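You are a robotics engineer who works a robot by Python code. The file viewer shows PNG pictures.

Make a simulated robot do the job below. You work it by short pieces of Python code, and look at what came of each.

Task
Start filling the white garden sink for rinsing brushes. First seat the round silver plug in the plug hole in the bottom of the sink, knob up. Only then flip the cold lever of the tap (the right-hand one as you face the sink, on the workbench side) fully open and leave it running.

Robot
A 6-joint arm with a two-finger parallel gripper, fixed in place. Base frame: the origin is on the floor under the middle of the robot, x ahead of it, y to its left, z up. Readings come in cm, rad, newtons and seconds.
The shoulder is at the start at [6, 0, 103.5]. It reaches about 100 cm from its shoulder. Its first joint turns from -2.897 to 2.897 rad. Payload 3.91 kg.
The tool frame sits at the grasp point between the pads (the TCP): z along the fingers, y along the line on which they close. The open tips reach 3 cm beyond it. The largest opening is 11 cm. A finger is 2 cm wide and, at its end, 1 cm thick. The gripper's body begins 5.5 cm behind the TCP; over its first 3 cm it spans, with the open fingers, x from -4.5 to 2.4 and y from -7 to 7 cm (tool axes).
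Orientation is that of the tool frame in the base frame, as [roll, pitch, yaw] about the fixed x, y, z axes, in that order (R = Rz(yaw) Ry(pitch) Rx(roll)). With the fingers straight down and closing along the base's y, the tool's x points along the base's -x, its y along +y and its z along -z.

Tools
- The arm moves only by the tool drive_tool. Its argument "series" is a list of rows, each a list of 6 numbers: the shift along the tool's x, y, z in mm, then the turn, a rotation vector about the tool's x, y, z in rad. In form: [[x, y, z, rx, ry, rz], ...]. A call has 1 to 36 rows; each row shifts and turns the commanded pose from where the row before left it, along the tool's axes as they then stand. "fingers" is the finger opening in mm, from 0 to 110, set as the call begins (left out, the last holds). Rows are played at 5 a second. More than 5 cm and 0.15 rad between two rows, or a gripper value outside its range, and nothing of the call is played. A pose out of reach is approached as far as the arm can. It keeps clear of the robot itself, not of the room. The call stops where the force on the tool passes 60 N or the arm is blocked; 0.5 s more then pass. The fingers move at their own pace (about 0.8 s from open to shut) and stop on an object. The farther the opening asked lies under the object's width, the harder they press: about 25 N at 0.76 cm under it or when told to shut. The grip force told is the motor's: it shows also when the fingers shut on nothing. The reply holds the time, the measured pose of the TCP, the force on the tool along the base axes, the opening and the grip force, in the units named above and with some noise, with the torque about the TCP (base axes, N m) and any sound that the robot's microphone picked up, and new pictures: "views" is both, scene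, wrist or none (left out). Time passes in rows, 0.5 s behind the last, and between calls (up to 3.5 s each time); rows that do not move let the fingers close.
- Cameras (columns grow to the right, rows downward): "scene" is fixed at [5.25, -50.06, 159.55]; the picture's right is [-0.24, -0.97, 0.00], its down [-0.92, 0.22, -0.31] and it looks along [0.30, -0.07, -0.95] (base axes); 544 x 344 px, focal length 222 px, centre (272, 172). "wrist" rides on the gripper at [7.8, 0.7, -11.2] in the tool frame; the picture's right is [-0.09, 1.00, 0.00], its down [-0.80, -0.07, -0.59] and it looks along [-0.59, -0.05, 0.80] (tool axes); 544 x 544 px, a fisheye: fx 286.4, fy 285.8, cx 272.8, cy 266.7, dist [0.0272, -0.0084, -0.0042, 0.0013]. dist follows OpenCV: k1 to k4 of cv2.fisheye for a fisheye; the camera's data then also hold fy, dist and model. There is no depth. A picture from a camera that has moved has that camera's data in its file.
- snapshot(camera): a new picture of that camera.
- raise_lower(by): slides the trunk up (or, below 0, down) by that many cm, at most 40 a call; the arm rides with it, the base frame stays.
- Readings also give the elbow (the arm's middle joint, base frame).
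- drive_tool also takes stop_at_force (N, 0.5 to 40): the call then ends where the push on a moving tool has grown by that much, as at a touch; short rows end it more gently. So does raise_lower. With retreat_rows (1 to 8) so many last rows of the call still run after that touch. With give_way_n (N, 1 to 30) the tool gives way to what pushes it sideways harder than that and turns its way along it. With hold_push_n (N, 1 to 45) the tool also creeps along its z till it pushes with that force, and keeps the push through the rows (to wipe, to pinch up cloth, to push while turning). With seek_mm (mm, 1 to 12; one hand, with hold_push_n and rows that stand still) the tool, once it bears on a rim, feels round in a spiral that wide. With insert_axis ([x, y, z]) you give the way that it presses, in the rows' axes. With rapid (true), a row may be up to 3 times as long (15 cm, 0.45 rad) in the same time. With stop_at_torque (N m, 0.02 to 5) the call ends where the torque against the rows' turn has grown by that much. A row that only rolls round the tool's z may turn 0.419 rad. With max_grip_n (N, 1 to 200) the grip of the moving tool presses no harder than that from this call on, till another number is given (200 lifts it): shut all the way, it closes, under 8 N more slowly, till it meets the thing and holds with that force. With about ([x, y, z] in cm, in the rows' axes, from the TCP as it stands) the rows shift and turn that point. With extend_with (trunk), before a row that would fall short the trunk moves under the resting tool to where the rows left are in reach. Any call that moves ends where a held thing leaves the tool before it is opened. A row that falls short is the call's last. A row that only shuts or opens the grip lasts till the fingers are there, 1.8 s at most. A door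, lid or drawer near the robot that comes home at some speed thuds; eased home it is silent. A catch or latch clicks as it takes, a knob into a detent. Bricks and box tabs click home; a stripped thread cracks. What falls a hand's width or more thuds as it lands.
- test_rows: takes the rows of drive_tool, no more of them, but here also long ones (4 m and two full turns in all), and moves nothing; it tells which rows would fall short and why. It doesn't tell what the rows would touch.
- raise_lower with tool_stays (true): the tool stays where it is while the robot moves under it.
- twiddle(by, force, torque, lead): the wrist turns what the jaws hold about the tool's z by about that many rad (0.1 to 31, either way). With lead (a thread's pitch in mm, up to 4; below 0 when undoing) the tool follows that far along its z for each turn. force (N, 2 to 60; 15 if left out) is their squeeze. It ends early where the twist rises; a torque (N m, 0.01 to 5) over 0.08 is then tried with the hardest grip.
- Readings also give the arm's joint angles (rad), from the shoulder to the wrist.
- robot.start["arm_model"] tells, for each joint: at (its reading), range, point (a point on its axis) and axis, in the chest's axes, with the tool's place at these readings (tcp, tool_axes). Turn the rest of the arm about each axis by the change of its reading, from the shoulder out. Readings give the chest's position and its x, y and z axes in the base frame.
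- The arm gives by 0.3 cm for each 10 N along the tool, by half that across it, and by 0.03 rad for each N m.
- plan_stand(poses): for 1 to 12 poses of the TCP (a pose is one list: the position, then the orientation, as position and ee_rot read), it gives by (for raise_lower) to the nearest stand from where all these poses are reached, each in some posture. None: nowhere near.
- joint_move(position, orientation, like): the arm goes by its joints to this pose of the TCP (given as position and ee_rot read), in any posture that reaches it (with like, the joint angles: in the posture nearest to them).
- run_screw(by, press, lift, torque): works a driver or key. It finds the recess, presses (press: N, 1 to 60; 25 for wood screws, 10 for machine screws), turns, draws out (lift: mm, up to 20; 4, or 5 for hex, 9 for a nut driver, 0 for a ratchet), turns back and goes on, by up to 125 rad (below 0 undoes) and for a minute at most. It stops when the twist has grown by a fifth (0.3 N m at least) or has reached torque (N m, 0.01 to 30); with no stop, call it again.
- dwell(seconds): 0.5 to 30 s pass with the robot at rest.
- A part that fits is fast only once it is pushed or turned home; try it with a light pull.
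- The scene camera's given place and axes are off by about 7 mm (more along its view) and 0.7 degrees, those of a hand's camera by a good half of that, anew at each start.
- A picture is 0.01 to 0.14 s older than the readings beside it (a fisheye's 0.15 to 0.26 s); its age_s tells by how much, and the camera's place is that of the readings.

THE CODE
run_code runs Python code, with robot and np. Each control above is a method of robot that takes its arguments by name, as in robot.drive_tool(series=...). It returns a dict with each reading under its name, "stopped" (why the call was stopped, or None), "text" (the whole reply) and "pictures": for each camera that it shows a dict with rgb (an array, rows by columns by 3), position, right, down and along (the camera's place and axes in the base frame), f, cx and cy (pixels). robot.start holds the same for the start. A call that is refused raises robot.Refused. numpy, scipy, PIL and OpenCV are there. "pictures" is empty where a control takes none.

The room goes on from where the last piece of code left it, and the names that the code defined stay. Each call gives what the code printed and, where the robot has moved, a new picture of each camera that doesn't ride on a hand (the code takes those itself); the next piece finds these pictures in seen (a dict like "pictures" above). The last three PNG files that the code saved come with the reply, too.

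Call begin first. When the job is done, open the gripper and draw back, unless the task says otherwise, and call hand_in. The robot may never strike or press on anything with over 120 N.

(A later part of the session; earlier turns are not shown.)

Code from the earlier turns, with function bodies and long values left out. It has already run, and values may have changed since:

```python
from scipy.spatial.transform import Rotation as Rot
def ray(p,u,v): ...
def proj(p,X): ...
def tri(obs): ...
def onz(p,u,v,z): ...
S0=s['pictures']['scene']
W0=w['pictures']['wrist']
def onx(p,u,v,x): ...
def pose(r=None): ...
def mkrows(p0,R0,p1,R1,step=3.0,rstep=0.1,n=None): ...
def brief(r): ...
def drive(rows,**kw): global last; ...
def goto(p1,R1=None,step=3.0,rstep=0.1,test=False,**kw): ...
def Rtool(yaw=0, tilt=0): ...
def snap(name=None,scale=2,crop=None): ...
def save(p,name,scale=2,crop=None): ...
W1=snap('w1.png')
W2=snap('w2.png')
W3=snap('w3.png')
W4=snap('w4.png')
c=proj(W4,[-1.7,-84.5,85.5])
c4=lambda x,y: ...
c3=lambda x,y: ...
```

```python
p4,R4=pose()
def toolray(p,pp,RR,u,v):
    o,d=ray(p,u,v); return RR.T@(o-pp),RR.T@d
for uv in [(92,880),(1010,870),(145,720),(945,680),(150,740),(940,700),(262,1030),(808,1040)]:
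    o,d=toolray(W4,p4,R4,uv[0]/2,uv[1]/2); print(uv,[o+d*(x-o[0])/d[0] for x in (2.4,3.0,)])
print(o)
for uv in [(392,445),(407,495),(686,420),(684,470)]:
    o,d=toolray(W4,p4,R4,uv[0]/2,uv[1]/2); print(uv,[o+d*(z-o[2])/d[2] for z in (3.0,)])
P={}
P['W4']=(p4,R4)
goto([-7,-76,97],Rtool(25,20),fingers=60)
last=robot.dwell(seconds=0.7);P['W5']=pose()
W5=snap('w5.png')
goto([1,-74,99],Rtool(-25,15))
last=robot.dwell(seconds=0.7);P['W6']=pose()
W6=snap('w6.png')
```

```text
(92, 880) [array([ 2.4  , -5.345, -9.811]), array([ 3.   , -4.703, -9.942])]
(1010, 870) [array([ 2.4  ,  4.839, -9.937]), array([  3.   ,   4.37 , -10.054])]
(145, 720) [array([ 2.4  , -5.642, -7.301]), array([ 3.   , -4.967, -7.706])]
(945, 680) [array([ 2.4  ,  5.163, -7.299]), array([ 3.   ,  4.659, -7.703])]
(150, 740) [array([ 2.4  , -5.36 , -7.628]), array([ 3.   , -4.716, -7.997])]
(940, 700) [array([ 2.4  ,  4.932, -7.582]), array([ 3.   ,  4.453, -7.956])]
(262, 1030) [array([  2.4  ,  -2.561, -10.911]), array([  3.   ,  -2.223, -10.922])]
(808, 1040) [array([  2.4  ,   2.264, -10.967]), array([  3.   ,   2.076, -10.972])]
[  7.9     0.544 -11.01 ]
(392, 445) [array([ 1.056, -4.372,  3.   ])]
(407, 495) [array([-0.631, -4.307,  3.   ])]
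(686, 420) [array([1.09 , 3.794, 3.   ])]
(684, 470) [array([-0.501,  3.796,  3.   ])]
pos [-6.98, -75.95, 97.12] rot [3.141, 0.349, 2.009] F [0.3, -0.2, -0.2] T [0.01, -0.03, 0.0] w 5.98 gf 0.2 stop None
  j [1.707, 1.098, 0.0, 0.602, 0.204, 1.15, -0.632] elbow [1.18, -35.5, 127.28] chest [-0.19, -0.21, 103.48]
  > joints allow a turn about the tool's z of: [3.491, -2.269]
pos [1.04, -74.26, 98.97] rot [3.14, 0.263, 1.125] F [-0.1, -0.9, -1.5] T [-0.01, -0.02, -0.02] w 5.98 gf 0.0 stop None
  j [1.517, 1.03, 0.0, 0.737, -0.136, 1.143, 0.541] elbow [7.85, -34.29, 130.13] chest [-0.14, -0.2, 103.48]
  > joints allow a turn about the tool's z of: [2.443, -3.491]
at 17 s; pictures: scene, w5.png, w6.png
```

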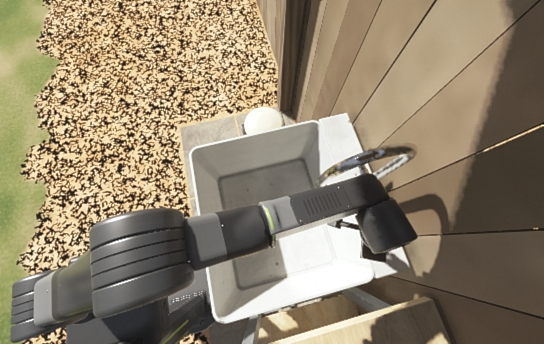

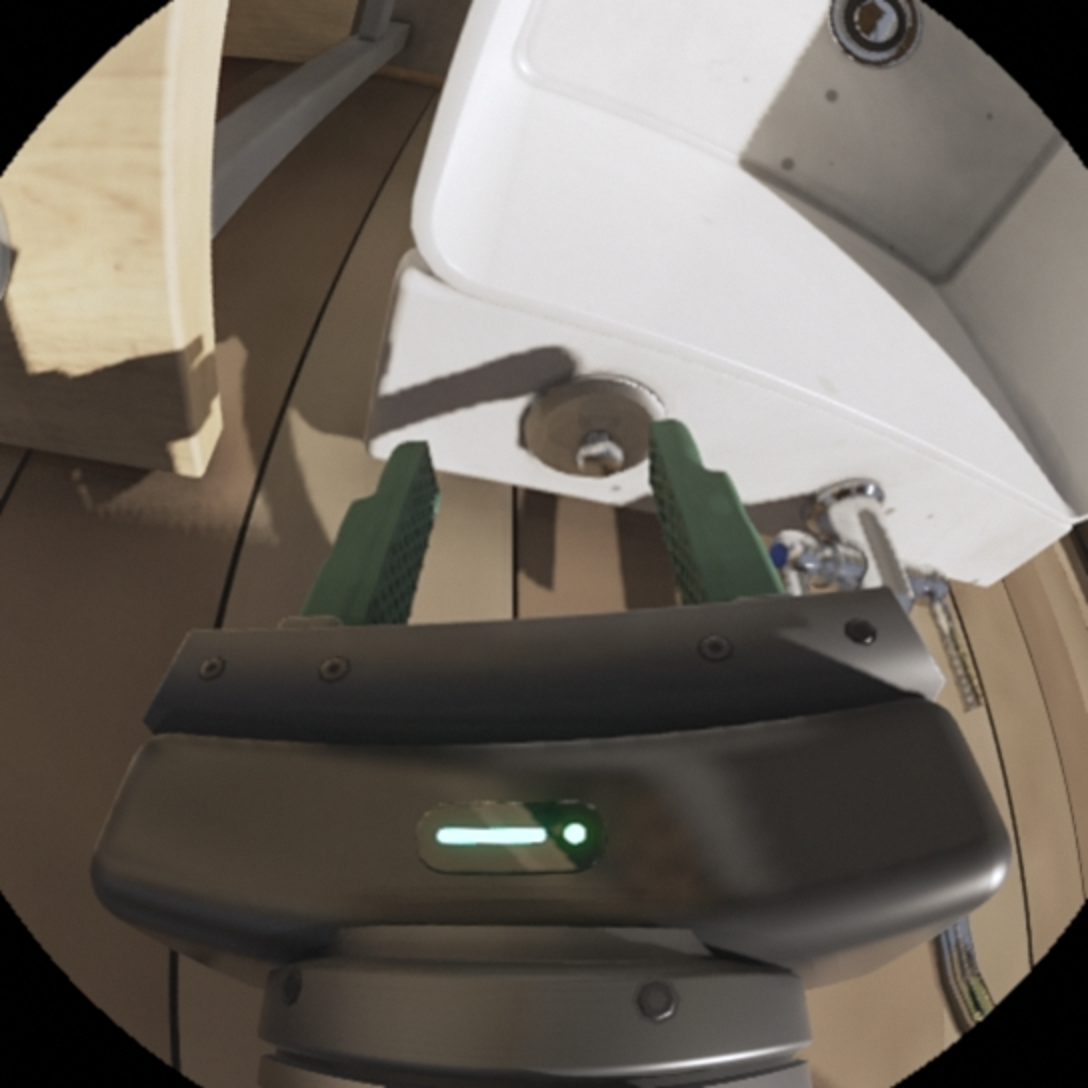

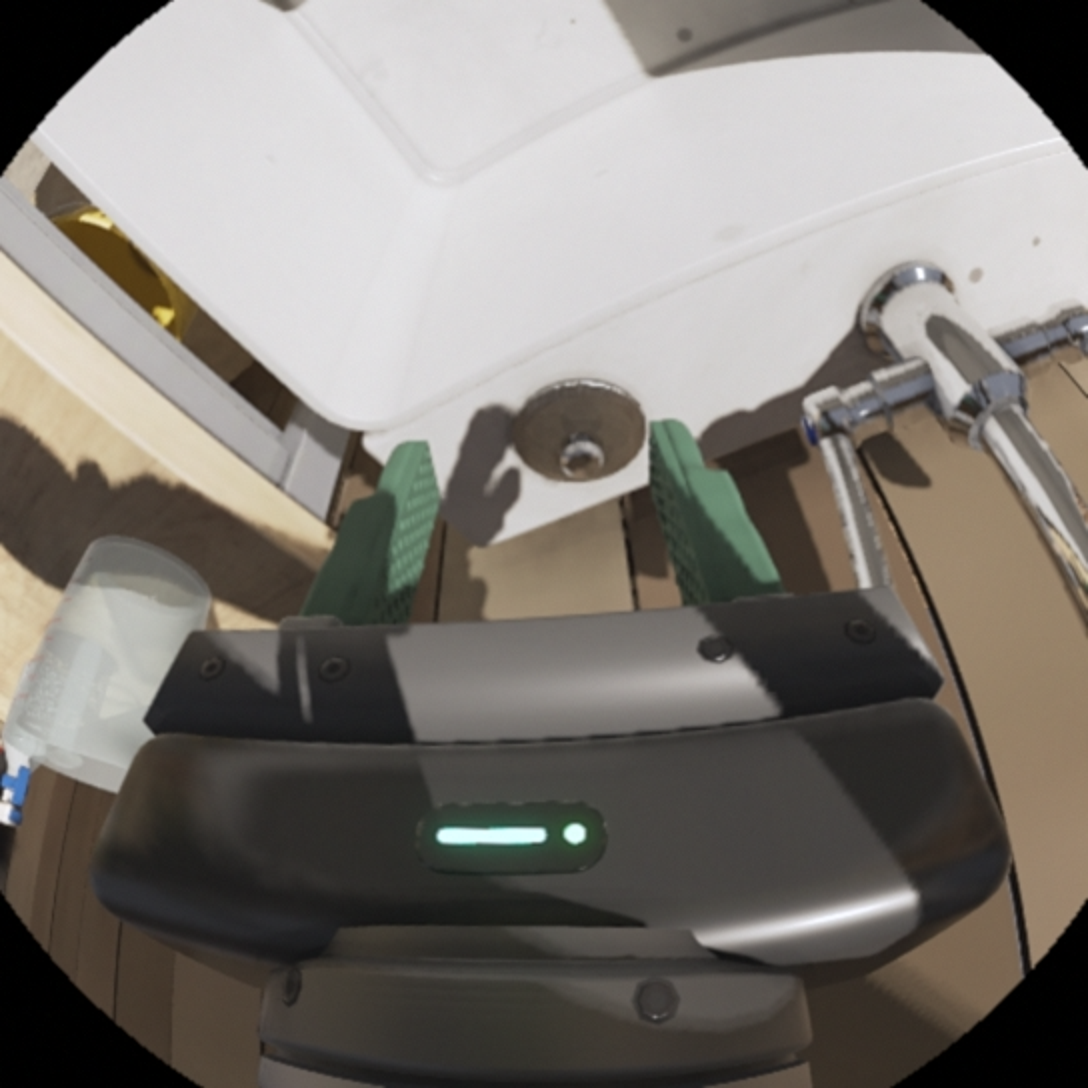

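```python
save(W5,'c5.png',8,(245,170,345,260))
save(W6,'c6.png',8,(240,170,340,260))
am=robot.start['arm_model']
def fk(q,chest=(0,0,103.48)):
    T=np.eye(4);pts=[]
    for i in range(7):
        a=np.array(am['axis'][i],float);p=np.array(am['point'][i],float)
        pts.append((T@np.r_[p,1])[:3]+chest)
        if np.linalg.norm(a)<.5: continue
        R=Rot.from_rotvec(a/np.linalg.norm(a)*(q[i]-am['at'][i])).as_matrix()
        M=np.eye(4);M[:3,:3]=R;M[:3,3]=p-R@p;T=T@M
    return (T@np.r_[am['tcp'],1])[:3]+chest,T[:3,:3]@np.array(am['tool_axes']).T,pts
from scipy.optimize import least_squares
def ik(p,R,q0,chest=(0,0,103.48)):
    def f(x):
        q=np.insert(x,2,0);pp,RR,_=fk(q,chest)
        return np.r_[pp-p,30*Rot.from_matrix(RR.T@R).as_rotvec()]
    s=least_squares(f,np.delete(np.array(q0,float),2));return np.insert(s.x,2,0),np.linalg.norm(s.fun)
print(fk(last['joint angles'],np.array(last['chest position']))[:2],pose())
for t in (12,15,18,20,25):
    print(t,ik(np.array([-1.7,-82.5,89.5]),Rtool(0,t),last['joint angles']))
for y in (0,10,30,50,70,-30,-60):
    q,e=ik(np.array([16.2,-56.3,59]),Rtool(y,18),[1.3,1.3,0,1.4,0,0.3,0]);print(y,q,e,fk(q)[2][3],fk(q)[2][5])
```

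```text
(array([  0.794, -74.078,  99.229]), array([[ 0.413,  0.904, -0.11 ],
       [ 0.871, -0.427, -0.241],
       [-0.265,  0.004, -0.964]])) (array([  1.05, -74.27,  98.99]), array([[ 0.415,  0.903, -0.11 ],
       [ 0.872, -0.429, -0.235],
       [-0.26 ,  0.002, -0.966]]))
12 (array([ 1.585,  1.464,  0.   ,  0.065,  0.002,  1.403, -0.015]), np.float64(1.979287202460839e-14))
15 (array([ 1.585,  1.403,  0.   ,  0.204,  0.003,  1.273, -0.015]), np.float64(1.149942608758949e-11))
18 (array([ 1.586,  1.359,  0.   ,  0.309,  0.004,  1.161, -0.016]), np.float64(5.367860255658469e-14))
20 (array([ 1.586,  1.334,  0.   ,  0.369,  0.005,  1.091, -0.017]), np.float64(2.310181765268863e-14))
25 (array([ 1.586,  1.284,  0.   ,  0.495,  0.007,  0.926, -0.018]), np.float64(1.2516555416180552e-14))
0 [ 1.3    1.456  0.     1.386 -0.842  0.07   1.102] 1.9239829037208442 [ 17.22  -40.544 113.421] [ 15.878 -51.834  78.994]
10 [ 1.28   1.451  0.     1.354 -0.286  0.037  0.396] 0.8610659929339349 [ 17.978 -40.273 113.631] [ 14.559 -50.596  78.61 ]
30 [ 1.319  1.437  0.     1.239  0.471  0.183 -0.724] 3.32659808490447e-14 [ 16.375 -40.565 114.225] [ 13.036 -50.816  78.498]
50 [ 1.367  1.44   0.     1.18   0.626  0.333 -1.244] 3.068060946629863e-14 [ 14.419 -41.053 114.092] [ 11.355 -52.231  78.499]
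70 [ 1.393  1.453  0.     1.121  0.611  0.483 -1.577] 3.7166802146086396e-14 [ 13.371 -41.391 113.548] [ 10.258 -54.136  78.5  ]
-30 [ 1.298  1.466  0.     1.425 -1.449  0.225  2.217] 4.870282502085069e-14 [ 17.301 -40.622 113.002] [ 19.35  -50.813  78.499]
-60 [ 1.2    1.486  0.     1.28  -0.787  0.447  2.145] 3.886673651015524e-14 [ 21.293 -39.489 112.129] [ 21.672 -53.122  78.499]
at 17 s; pictures: c5.png, c6.png
```

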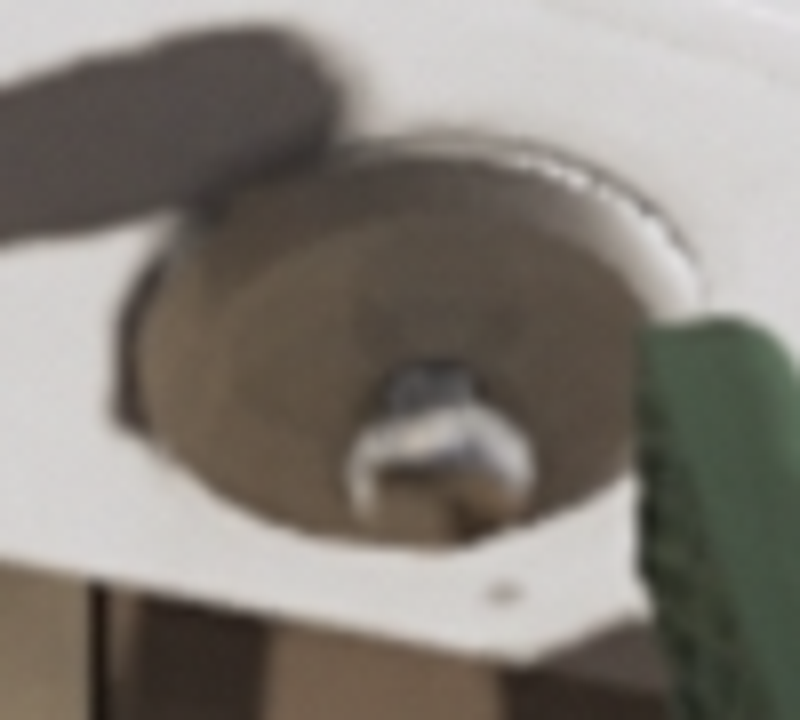

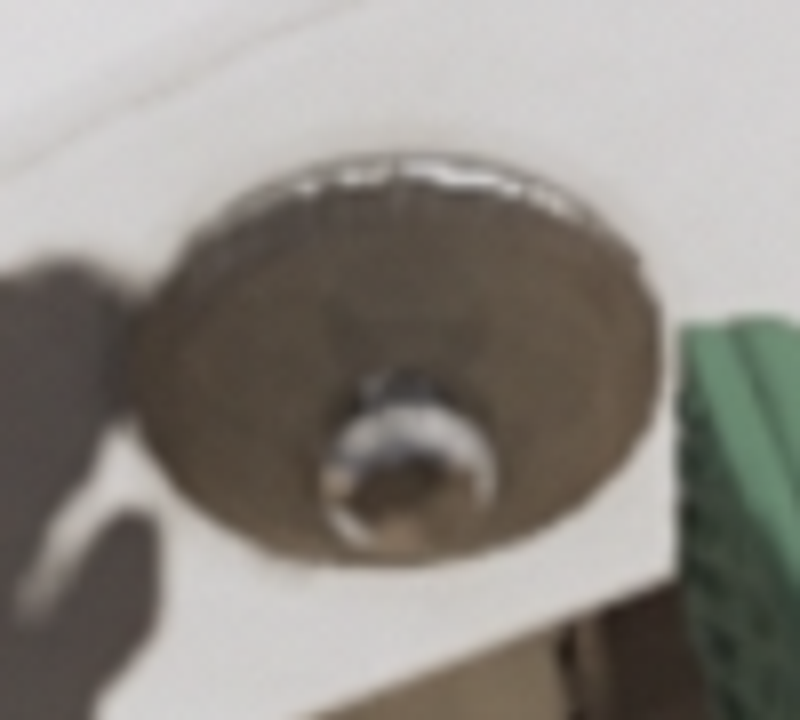

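```python
c5=lambda x,y:(245+x/8-0.5,170+y/8-0.5)
c6=lambda x,y:(240+x/8-0.5,170+y/8-0.5)
h=lambda x,y:(x/2-0.5,y/2-0.5)
views=dict(W0=W0,W1=W1,W2=W2,W3=W3,W4=W4,W5=W5,W6=W6)
def blob(p,u,v,r=4):
    g=p['rgb'].astype(float).mean(2);u0,v0=int(round(u)),int(round(v))
    a=g[v0-r:v0+r+1,u0-r:u0+r+1];bg=np.median(a);wt=np.clip(bg-a-0.3*(bg-a.min()),0,None)
    yy,xx=np.mgrid[v0-r:v0+r+1,u0-r:u0+r+1];return (xx*wt).sum()/wt.sum(),(yy*wt).sum()/wt.sum()
B=lambda n,x,y:blob(views[n],*h(x,y))
obs={
'knob':dict(W2=(230,224),W3=c3(402,458),W4=c4(492,610),W5=c5(442,505),W6=c6(408,505)),
'disc':dict(W2=(230,215.3),W3=c3(394,342),W4=c4(472,380),W5=c5(415,345),W6=c6(398,362)),
'spot':dict(W3=c3(594,467),W4=c4(750,489),W5=c5(502,593)),
'drain':dict(W0=(98.5,40),W1=h(540,345),W2=h(603,30),W5=h(875,18)),
'f1':dict(W1=B('W1',549,408),W2=B('W2',607,99),W3=B('W3',711,20),W5=B('W5',831,96),W0=B('W0',142,107)),
'f2':dict(W1=B('W1',555,460),W2=B('W2',609,157),W3=B('W3',707,97),W5=B('W5',788,164),W6=B('W6',684,35),W0=B('W0',98,132)),
'f3':dict(W1=B('W1',667,336),W2=B('W2',754,31),W5=B('W5',990,116),W0=B('W0',221,199)),
'l1':dict(W2=B('W2',683,413),W3=B('W3',845,408),W5=B('W5',888,511),W6=B('W6',976,275)),
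'l2':dict(W2=B('W2',724,407),W3=B('W3',899,399),W5=B('W5',930,516),W6=B('W6',1036,241)),
'cap':dict(W3=h(699,480),W4=h(818,490),W5=h(778,555),W6=h(809,431)),
}
def corr(p,d):
    C=np.array([p['right'],p['down'],p['along']]).T
    C2=C@Rot.from_rotvec(d[3:6]).as_matrix();q=dict(p)
    q['position']=np.array(p['position'])+C@d[:3];q['right'],q['down'],q['along']=C2.T;return q
def ba(obs,views):
    names=list(obs);vn=list(views)
    X0=[tri([(views[v],*uv) for v,uv in obs[n].items()])[0] for n in names]
    def f(x):
        d=x[:6];X=x[6:6+3*len(names)].reshape(-1,3);dv=x[6+3*len(names):].reshape(-1,6)
        r=list(d[:3]/0.3)+list(d[3:]/0.006)+list((dv[:,:3]/0.05).ravel())+list((dv[:,3:]/0.002).ravel())
        cv={v:corr(views[v],d+dv[i]) for i,v in enumerate(vn)}
        for n,Xi in zip(names,X):
            for v,uv in obs[n].items(): r+=list((proj(cv[v],Xi)-uv)/0.7)
        return np.array(r)
    s=least_squares(f,np.r_[np.zeros(6),np.ravel(X0),np.zeros(6*len(vn))],loss='soft_l1')
    X=s.x[6:6+3*len(names)].reshape(-1,3)
    cov=np.linalg.inv(s.jac.T@s.jac);sd=np.sqrt(np.diag(cov))
    print('cam',s.x[:6],sd[:6],'rms',np.sqrt(np.mean(s.fun**2)))
    for i,n in enumerate(names): print(n,X[i],X0[i],sd[6+3*i:9+3*i])
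    return s.x[:6],dict(zip(names,X))
dcam,XX=ba(obs,views)
for n,uvs in (('W4',[(392,445),(686,420)]),('W5',[(428,443),(651,423)]),('W6',[(428,443),(651,423)])):
    for uv in uvs:
        o,d=toolray(corr(views[n],dcam),*P[n],*h(*uv)); print(n,uv,o+d*(3-o[2])/d[2],o)
```

```text
cam [ 0.266 -0.096 -0.057 -0.004 -0.003  0.003] [0.173 0.219 0.175 0.003 0.003 0.003] rms 0.5149858729960552
knob [ -1.497 -82.679  88.438] [ -1.673 -82.686  88.29 ] [0.155 0.138 0.214]
disc [ -1.534 -82.755  85.941] [ -1.725 -82.761  85.869] [0.151 0.145 0.217]
spot [  1.569 -86.866  85.848] [  1.399 -86.958  85.755] [0.164 0.215 0.233]
drain [ 15.977 -56.138  54.803] [ 15.813 -56.111  54.74 ] [0.158 0.191 0.356]
f1 [ 16.393 -64.773  54.944] [ 16.259 -64.709  54.779] [0.155 0.191 0.359]
f2 [ 16.449 -72.726  55.162] [ 16.379 -72.655  55.076] [0.175 0.19  0.381]
f3 [ 31.787 -55.983  54.974] [ 31.648 -55.881  54.833] [0.185 0.209 0.375]
l1 [ 20.236 -83.022  85.704] [ 20.066 -82.935  85.596] [0.213 0.21  0.263]
l2 [ 24.065 -81.991  86.015] [ 23.956 -81.922  85.869] [0.215 0.206 0.251]
cap [  8.705 -83.381  90.918] [  8.541 -83.407  90.812] [0.17  0.135 0.219]
W4 (392, 445) [ 1.134 -4.163  3.   ] [  7.987   0.819 -10.999]
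W4 (686, 420) [1.136 4.006 3.   ] [  7.987   0.819 -10.999]
W5 (428, 443) [ 0.932 -2.982  3.   ] [  7.952   1.012 -11.15 ]
W5 (651, 423) [0.976 3.242 3.   ] [  7.952   1.012 -11.15 ]
W6 (428, 443) [ 0.954 -3.163  3.   ] [  7.961   0.792 -11.138]
W6 (651, 423) [1.004 3.052 3.   ] [  7.961   0.792 -11.138]
at 17 s; pictures: none, as the robot has not moved
```

```python
goto([0,-62,100],Rtool(20,20))
goto([8,-51,92],Rtool(60,20))
t=goto([13,-53,72],Rtool(60,20),test=True)
```

```text
pos [-0.21, -61.84, 99.99] rot [-3.141, 0.354, 1.924] F [-0.1, -0.6, 1.0] T [-0.02, -0.05, 0.01] w 5.98 gf 0.1 stop None
  j [1.609, 0.721, 0.0, 1.255, 0.175, 0.845, -0.487] elbow [5.35, -24.58, 139.12] chest [-0.16, -0.31, 103.48]
  > joints allow a turn about the tool's z of: [3.491, -2.443]
pos [8.06, -50.82, 91.89] rot [-3.139, 0.346, 2.621] F [-0.2, 1.5, 0.2] T [-0.02, 0.0, -0.03] w 5.98 gf 0.1 stop None
  j [1.527, 0.695, 0.0, 1.548, 0.431, 0.754, -1.304] elbow [6.86, -23.72, 139.77] chest [-0.12, -0.33, 103.48]
  > joints allow a turn about the tool's z of: [4.189, -1.571]
every row is in reach
at 20 s; pictures: scene
```

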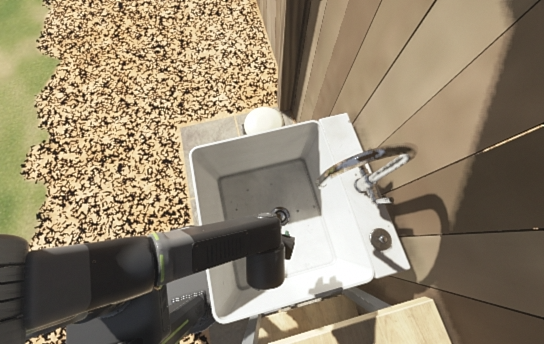

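```python
def still(name,t=0.7):
    global last
    last=robot.dwell(seconds=t);P[name]=pose();views[name]=snap();return views[name]
def zoom(name,X,half=50,fn=None,scale=8):
    c=proj(corr(views[name],dcam),X);u0,v0=int(c[0]-half),int(c[1]-half)
    save(views[name],fn or name+'z.png',scale,(u0,v0,u0+2*half,v0+2*half));print(name,'crop origin',max(u0,0),max(v0,0),'pred',c)
goto([12,-53,73],Rtool(60,20),step=2.5)
still('D1');save(views['D1'],'d1.png')
goto([16,-56.1,63],Rtool(60,20),step=2)
still('D2');save(views['D2'],'d2.png');zoom('D2',XX['drain'],80,scale=6)
```

```text
pos [12.09, -52.83, 72.86] rot [-3.141, 0.346, 2.619] F [-1.1, -0.1, 0.0] T [0.04, 0.02, -0.01] w 5.98 gf 0.1 stop None
  j [1.464, 1.108, 0.0, 1.44, 0.651, 0.468, -1.51] elbow [9.99, -36.19, 127.05] chest [-0.05, -0.2, 103.35]
  > joints allow a turn about the tool's z of: [4.538, -1.396]
pos [16.02, -56.28, 63.0] rot [3.133, 0.349, 2.611] F [0.5, -0.2, -0.3] T [0.0, 0.0, 0.0] w 5.98 gf 0.0 stop None
  j [1.4, 1.353, 0.0, 1.222, 0.689, 0.429, -1.484] elbow [13.08, -40.35, 117.61] chest [-0.03, -0.21, 103.35]
  > joints allow a turn about the tool's z of: [4.363, -1.396]
D2 crop origin 184 77 pred [264.97  157.229]
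at 25 s; pictures: scene, d1.png, d2.png, D2z.png
```

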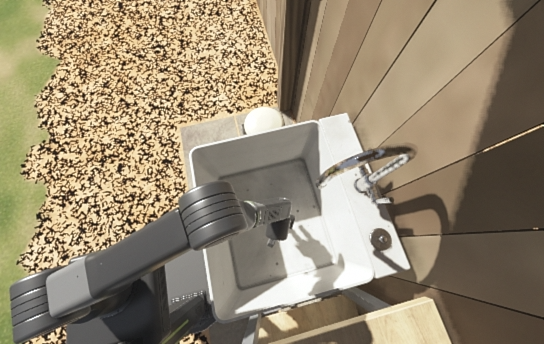

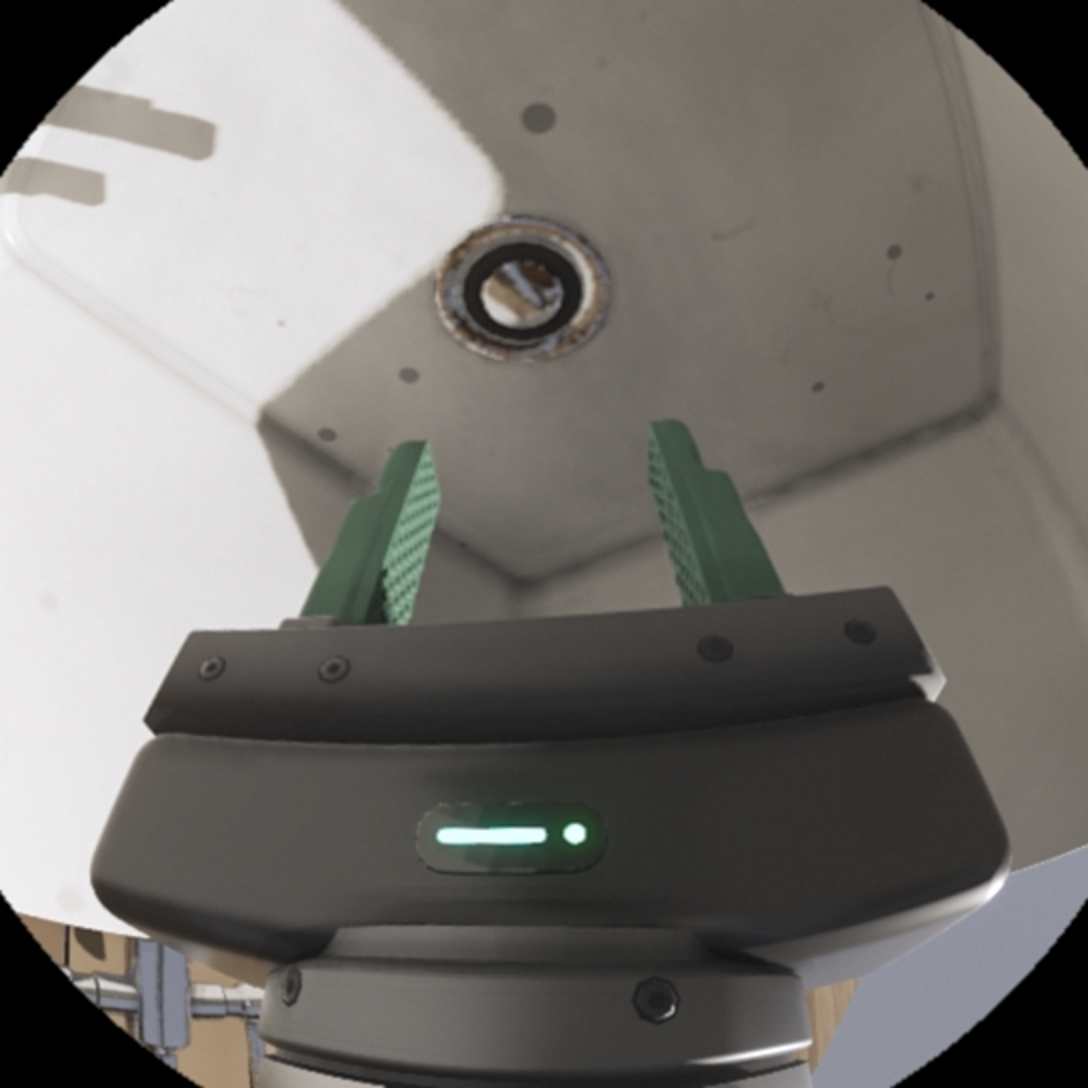

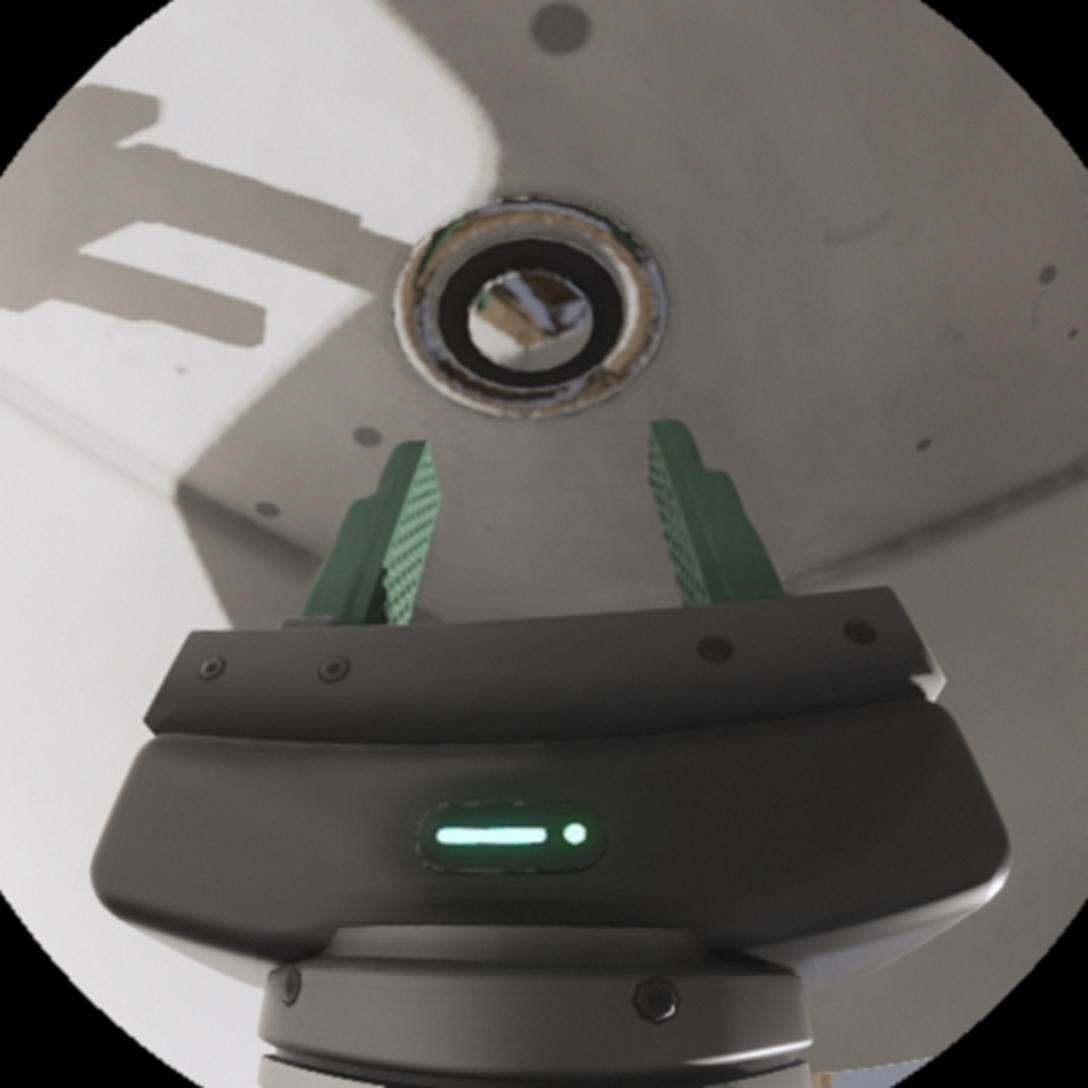

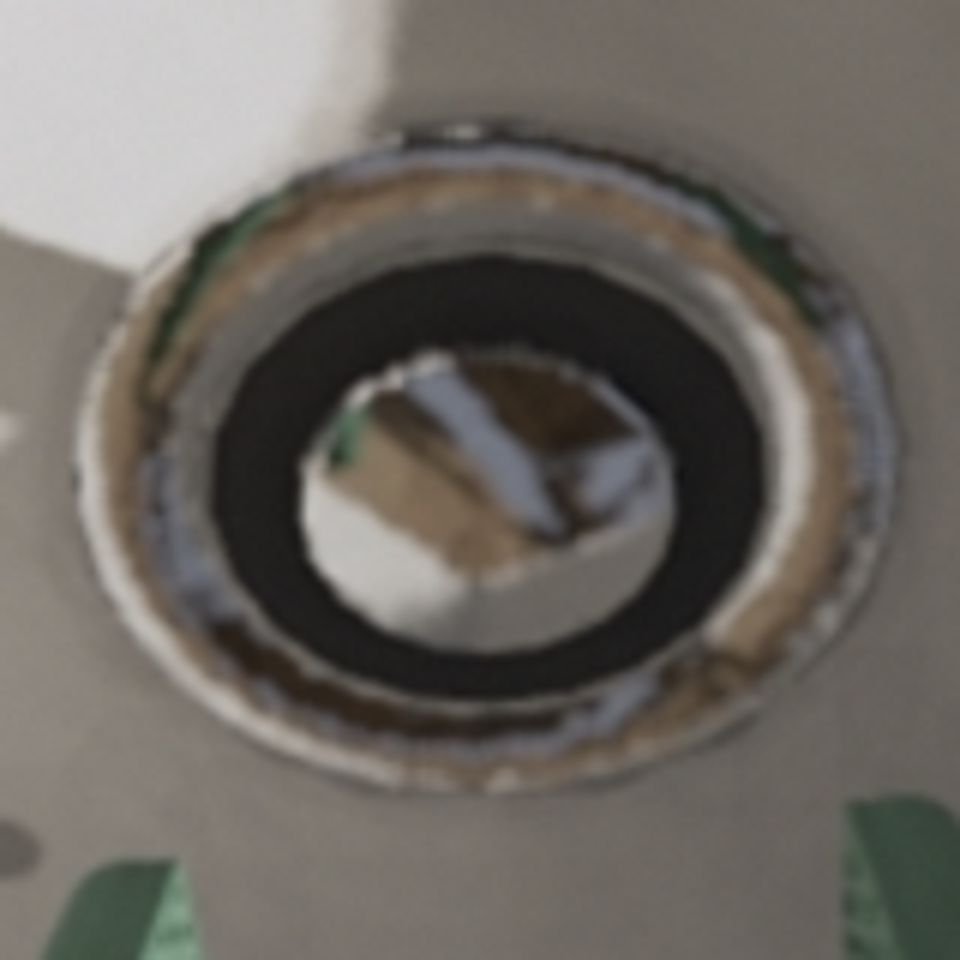

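```python
B=lambda n,x,y,r=4:blob(views[n],*h(x,y),r=r)
obs['f1'].update(D1=B('D1',409,375,9),D2=B('D2',367,437,12))
obs['f2'].update(D1=B('D1',327,435,7),D2=B('D2',268,509,9))
obs['f3'].update(D1=B('D1',818,386,6),D2=B('D2',923,444,7))
obs['f4']=dict(W1=B('W1',475,305,6),D1=B('D1',539,118,14))
obs['f5']=dict(W1=B('W1',665,245,4),D1=B('D1',894,252,7),D2=B('D2',1047,274,9),W0=B('W0',306,173))
dcam,XX=ba(obs,views)
def circfit(p,pts,z):
    Q=np.array([onz(p,u,v,z)[:2] for u,v in pts])
    s=least_squares(lambda x:np.linalg.norm(Q-x[:2],axis=1)-x[2],[*Q.mean(0),3]);return s.x,np.abs(s.fun).max()
d2=lambda x,y:(184+x/6-.5,77+y/6-.5)
outer=[d2(*a) for a in [(75,470),(900,450),(480,793),(480,125),(135,280),(800,255),(200,685),(790,680)]]
dark=[d2(*a) for a in [(213,480),(765,480),(490,255),(490,700),(280,335),(700,335),(290,635),(690,635)]]
inner=[d2(*a) for a in [(300,500),(677,490),(490,347),(490,652),(355,390),(625,390),(355,610),(625,605)]]
for z in (54.6,55,55.4):
    print(z,[circfit(corr(views['D2'],dcam),c,z) for c in (outer,dark,inner)])
zoom('D1',XX['drain'],60,scale=8)
```

```text
cam [-0.511  0.586  0.367  0.006 -0.008  0.008] [0.254 0.355 0.202 0.004 0.004 0.004] rms 10.292814217008258
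knob [ -2.372 -82.319  89.02 ] [ -1.673 -82.686  88.29 ] [0.265 0.171 0.34 ]
disc [ -2.391 -82.375  86.615] [ -1.725 -82.761  85.869] [0.259 0.176 0.344]
spot [  0.595 -86.339  86.491] [  1.399 -86.958  85.755] [0.284 0.25  0.354]
drain [ 14.955 -55.877  56.433] [ 15.813 -56.111  54.74 ] [0.317 0.195 0.612]
f1 [ 15.244 -64.416  56.866] [ 16.24  -64.685  55.017] [0.322 0.191 0.595]
f2 [ 15.333 -72.319  56.645] [ 16.316 -72.622  55.306] [0.301 0.209 0.503]
f3 [ 30.376 -46.48   55.903] [ 29.711 -51.471  58.463] [0.501 0.519 0.52 ]
l1 [ 19.006 -82.983  86.173] [ 20.066 -82.935  85.596] [0.353 0.247 0.365]
l2 [ 22.832 -82.034  86.446] [ 23.956 -81.922  85.869] [0.365 0.254 0.357]
cap [  7.547 -83.206  91.382] [  8.541 -83.407  90.812] [0.311 0.163 0.347]
f4 [  8.044 -50.607  58.374] [  8.619 -50.167  54.778] [0.268 0.207 1.06 ]
f5 [ 24.993 -38.429  54.379] [ 28.136 -40.571  54.979] [0.58  0.355 0.629]
54.6 [(array([ 16.372, -57.438,   4.673]), np.float64(0.163192795247026)), (array([ 16.359, -57.404,   3.144]), np.float64(0.05423730270309868)), (array([ 16.46 , -57.503,   2.173]), np.float64(0.022238884998615482))]
55 [(array([ 16.145, -57.279,   4.56 ]), np.float64(0.1592474435659046)), (array([ 16.132, -57.247,   3.068]), np.float64(0.05292606083989382)), (array([ 16.231, -57.343,   2.12 ]), np.float64(0.021701237381387184))]
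55.4 [(array([ 15.918, -57.121,   4.447]), np.float64(0.15530209195836608)), (array([ 15.906, -57.089,   2.992]), np.float64(0.051614818922994576)), (array([ 16.002, -57.183,   2.068]), np.float64(0.021163589772408287))]
D1 crop origin 206 81 pred [266.053 141.175]
at 25 s; pictures: D1z.png
```

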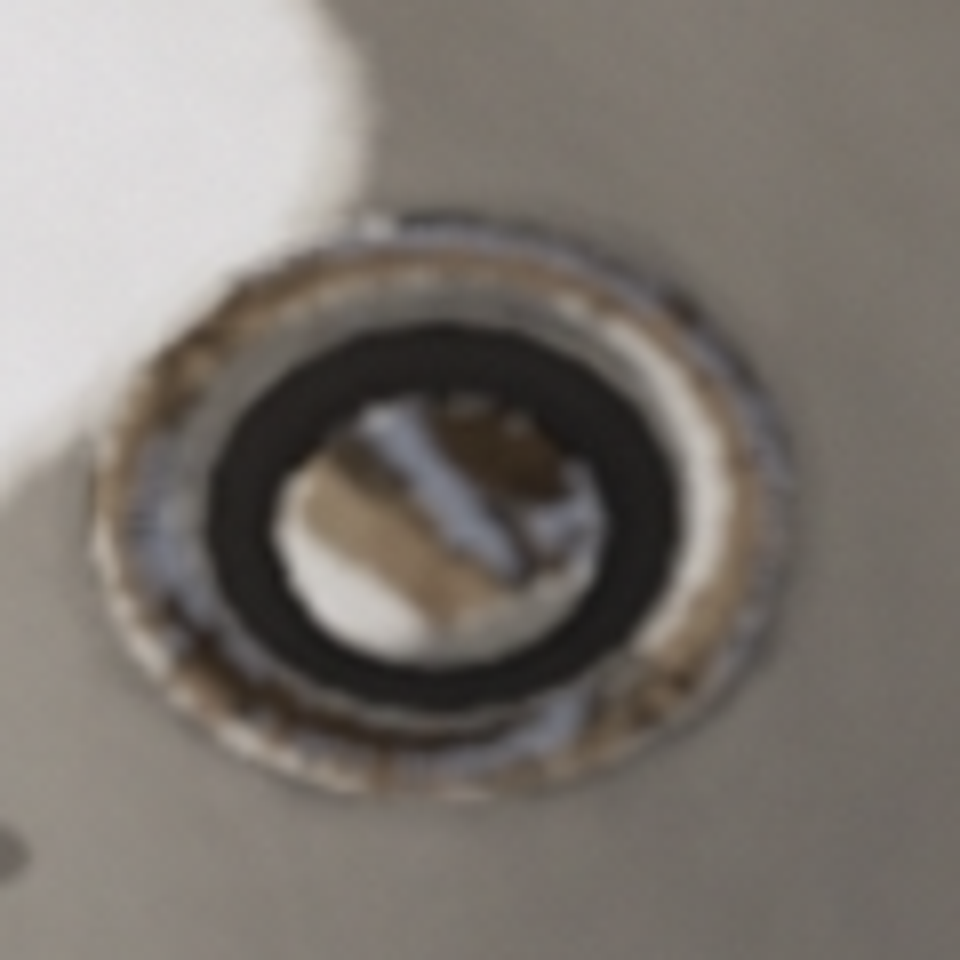

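```python
obs['f3'].pop('D1');obs['f3'].pop('D2')
obs['f5']=dict(W1=B('W1',665,245,4),D1=B('D1',818,386,6),D2=B('D2',923,444,7),W0=B('W0',306,173))
obs['f6']=dict(W1=B('W1',595,189,4),D1=B('D1',894,252,7),D2=B('D2',1047,274,9))
dcam,XX=ba(obs,views)
d1=lambda x,y:(206+x/8-.5,81+y/8-.5)
dark1=[d1(*a) for a in [(205,520),(682,520),(445,322),(440,710)]]
for z in (54.6,55,55.4):
    print(z,[circfit(corr(views['D2'],dcam),c,z)[0] for c in (outer,dark,inner)],circfit(corr(views['D1'],dcam),dark1,z)[0])
```

```text
cam [ 0.249 -0.131 -0.079 -0.005 -0.002  0.003] [0.132 0.211 0.137 0.003 0.003 0.002] rms 0.48116793014785075
knob [ -1.498 -82.671  88.427] [ -1.673 -82.686  88.29 ] [0.134 0.131 0.213]
disc [ -1.534 -82.747  85.93 ] [ -1.725 -82.761  85.869] [0.131 0.138 0.214]
spot [  1.572 -86.859  85.84 ] [  1.399 -86.958  85.755] [0.145 0.211 0.23 ]
drain [ 15.99  -56.14   54.821] [ 15.813 -56.111  54.74 ] [0.143 0.156 0.334]
f1 [ 16.441 -64.736  54.966] [ 16.24  -64.685  55.017] [0.132 0.143 0.275]
f2 [ 16.394 -72.718  55.28 ] [ 16.316 -72.622  55.306] [0.133 0.155 0.255]
f3 [ 31.792 -55.981  55.005] [ 31.648 -55.881  54.833] [0.167 0.169 0.341]
l1 [ 20.234 -82.993  85.719] [ 20.066 -82.935  85.596] [0.195 0.199 0.263]
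l2 [ 24.058 -81.958  86.034] [ 23.956 -81.922  85.869] [0.198 0.189 0.247]
cap [  8.711 -83.37   90.911] [  8.541 -83.407  90.812] [0.144 0.131 0.22 ]
f4 [  8.785 -50.069  55.094] [  8.619 -50.167  54.778] [0.15  0.139 0.58 ]
f5 [ 31.664 -44.428  54.973] [ 31.561 -44.504  54.864] [0.161 0.141 0.248]
f6 [ 23.963 -37.457  54.952] [ 23.876 -37.467  54.771] [0.168 0.161 0.283]
54.6 [array([ 16.262, -56.352,   4.633]), array([ 16.242, -56.314,   3.118]), array([ 16.341, -56.409,   2.155])] [ 16.061 -56.276   3.076]
55 [array([ 16.029, -56.19 ,   4.519]), array([ 16.009, -56.154,   3.041]), array([ 16.106, -56.247,   2.102])] [ 15.857 -56.126   3.028]
55.4 [array([ 15.796, -56.029,   4.405]), array([ 15.777, -55.993,   2.964]), array([ 15.871, -56.084,   2.049])] [ 15.652 -55.975   2.981]
at 25 s; pictures: none, as the robot has not moved
```

```python
DR=np.array([15.95,-56.14,55.0])
goto([12,-53,73],Rtool(60,20))
goto([8,-51,92],Rtool(60,20))
goto([0,-62,99],Rtool(20,20))
goto([-1.5,-76,96],Rtool(0,20),fingers=45)
goto([-1.5,-81.2,93.2],Rtool(0,20),step=1.5)
still('G1');save(views['G1'],'g1.png');zoom('G1',XX['knob'],80,scale=6)
print(P['G1'][0])
```

```text
pos [11.79, -52.98, 72.95] rot [-3.14, 0.353, 2.622] F [-1.1, 0.8, -0.5] T [0.01, 0.0, 0.0] w 5.98 gf 0.0 stop None
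  j [1.471, 1.105, 0.0, 1.44, 0.665, 0.469, -1.531] elbow [9.73, -36.01, 126.97] chest [-0.05, -0.19, 103.34]
  > joints allow a turn about the tool's z of: [4.538, -1.396]
pos [8.42, -51.22, 92.45] rot [-3.136, 0.345, 2.612] F [-0.3, -0.4, -0.1] T [-0.02, 0.01, 0.04] w 5.98 gf 0.1 stop None
  j [1.52, 0.686, 0.0, 1.546, 0.421, 0.754, -1.278] elbow [7.26, -23.41, 139.6] chest [-0.06, -0.16, 103.34]
  > joints allow a turn about the tool's z of: [4.189, -1.745]
pos [-0.29, -61.95, 98.4] rot [3.131, 0.345, 1.922] F [-0.2, 0.3, -0.6] T [0.02, 0.01, 0.04] w 5.98 gf 0.0 stop None
  j [1.614, 0.744, 0.0, 1.26, 0.19, 0.827, -0.504] elbow [4.94, -25.23, 138.49] chest [-0.08, -0.18, 103.35]
  > joints allow a turn about the tool's z of: [3.491, -2.443]
pos [-1.25, -75.78, 96.31] rot [-3.141, 0.356, 1.566] F [0.0, 0.7, -0.5] T [-0.01, 0.05, 0.02] w 4.49 gf 0.1 stop None
  j [1.58, 1.045, 0.0, 0.771, 0.0, 0.965, -0.005] elbow [5.87, -34.47, 129.21] chest [-0.08, -0.24, 103.35]
  > joints allow a turn about the tool's z of: [2.967, -2.967]
pos [-1.49, -81.28, 93.37] rot [3.141, 0.348, 1.574] F [-0.2, 0.0, 0.8] T [-0.01, -0.02, 0.01] w 4.49 gf 0.0 stop None
  j [1.585, 1.236, 0.0, 0.459, 0.005, 1.096, -0.017] elbow [5.67, -38.88, 122.27] chest [-0.02, -0.33, 103.52]
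  > joints allow a turn about the tool's z of: [2.967, -2.967]
G1 crop origin 190 129 pred [270.997 209.242]
[ -1.5  -81.27  93.37]
at 34 s; pictures: scene, g1.png, G1z.png
```

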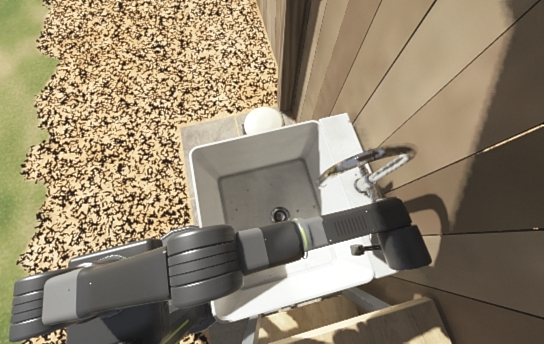

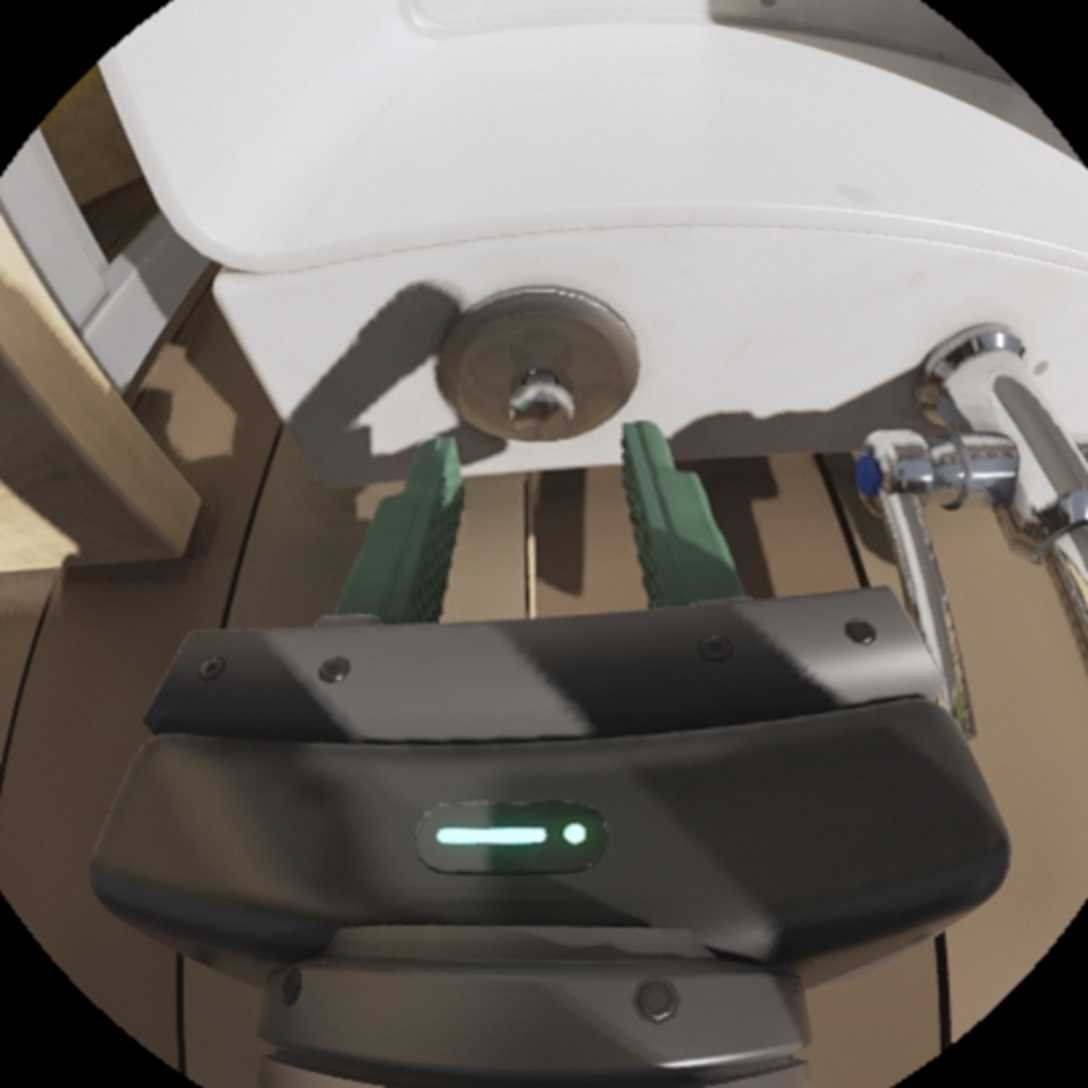

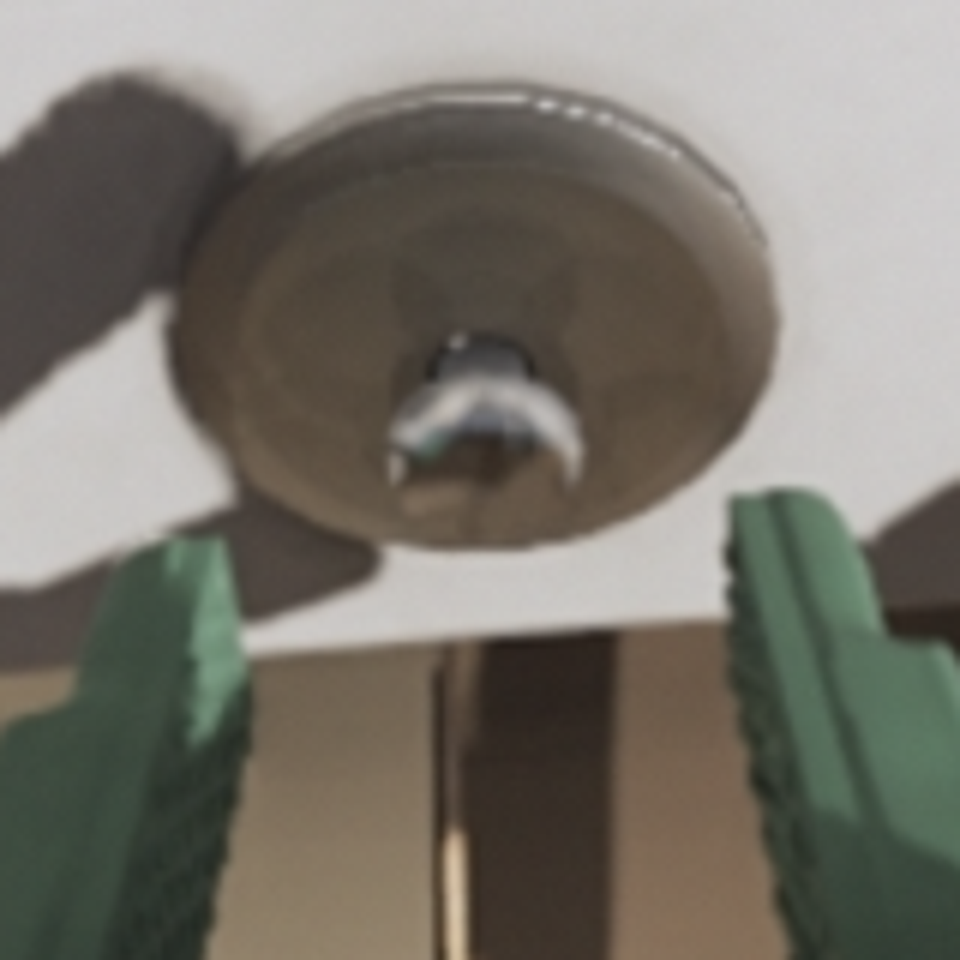

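```python
g1=lambda x,y:(190+x/6-.5,129+y/6-.5)
G=corr(views['G1'],dcam)
disc=[g1(*a) for a in [(168,335),(779,320),(480,80),(480,551),(265,155),(720,190),(700,475),(290,510)]]
for z in (85.8,86,86.2): print(z,circfit(G,disc,z))
print(onz(G,*g1(486,480),88.4))
goto([-1.52,-82.05,90.05],Rtool(0,20),step=0.4,stop_at_force=4,fingers=40)
still('G2');save(views['G2'],'g2.png');zoom('G2',XX['knob'],80,scale=6);print(P['G2'][0],last['contact_force'])
```

```text
85.8 (array([ -1.636, -83.005,   3.532]), np.float64(0.0839190123268625))
86 (array([ -1.624, -82.835,   3.486]), np.float64(0.08282076568973284))
86.2 (array([ -1.612, -82.664,   3.439]), np.float64(0.08172251903197791))
[ -1.525 -82.625  88.4  ]
pos [-1.61, -82.26, 89.91] rot [3.139, 0.347, 1.573] F [0.4, 0.8, -0.2] T [0.05, 0.02, 0.02] w 4.01 gf 0.0 stop None
  j [1.585, 1.304, 0.0, 0.415, 0.007, 1.073, -0.019] elbow [5.24, -40.13, 119.73] chest [-0.02, -0.33, 103.52]
  > joints allow a turn about the tool's z of: [2.967, -2.967]
G2 crop origin 190 165 pred [270.532 245.697]
[ -1.6  -82.25  89.9 ] [-0.1, 0.6, -0.3]
at 37 s; pictures: scene, g2.png, G2z.png
```

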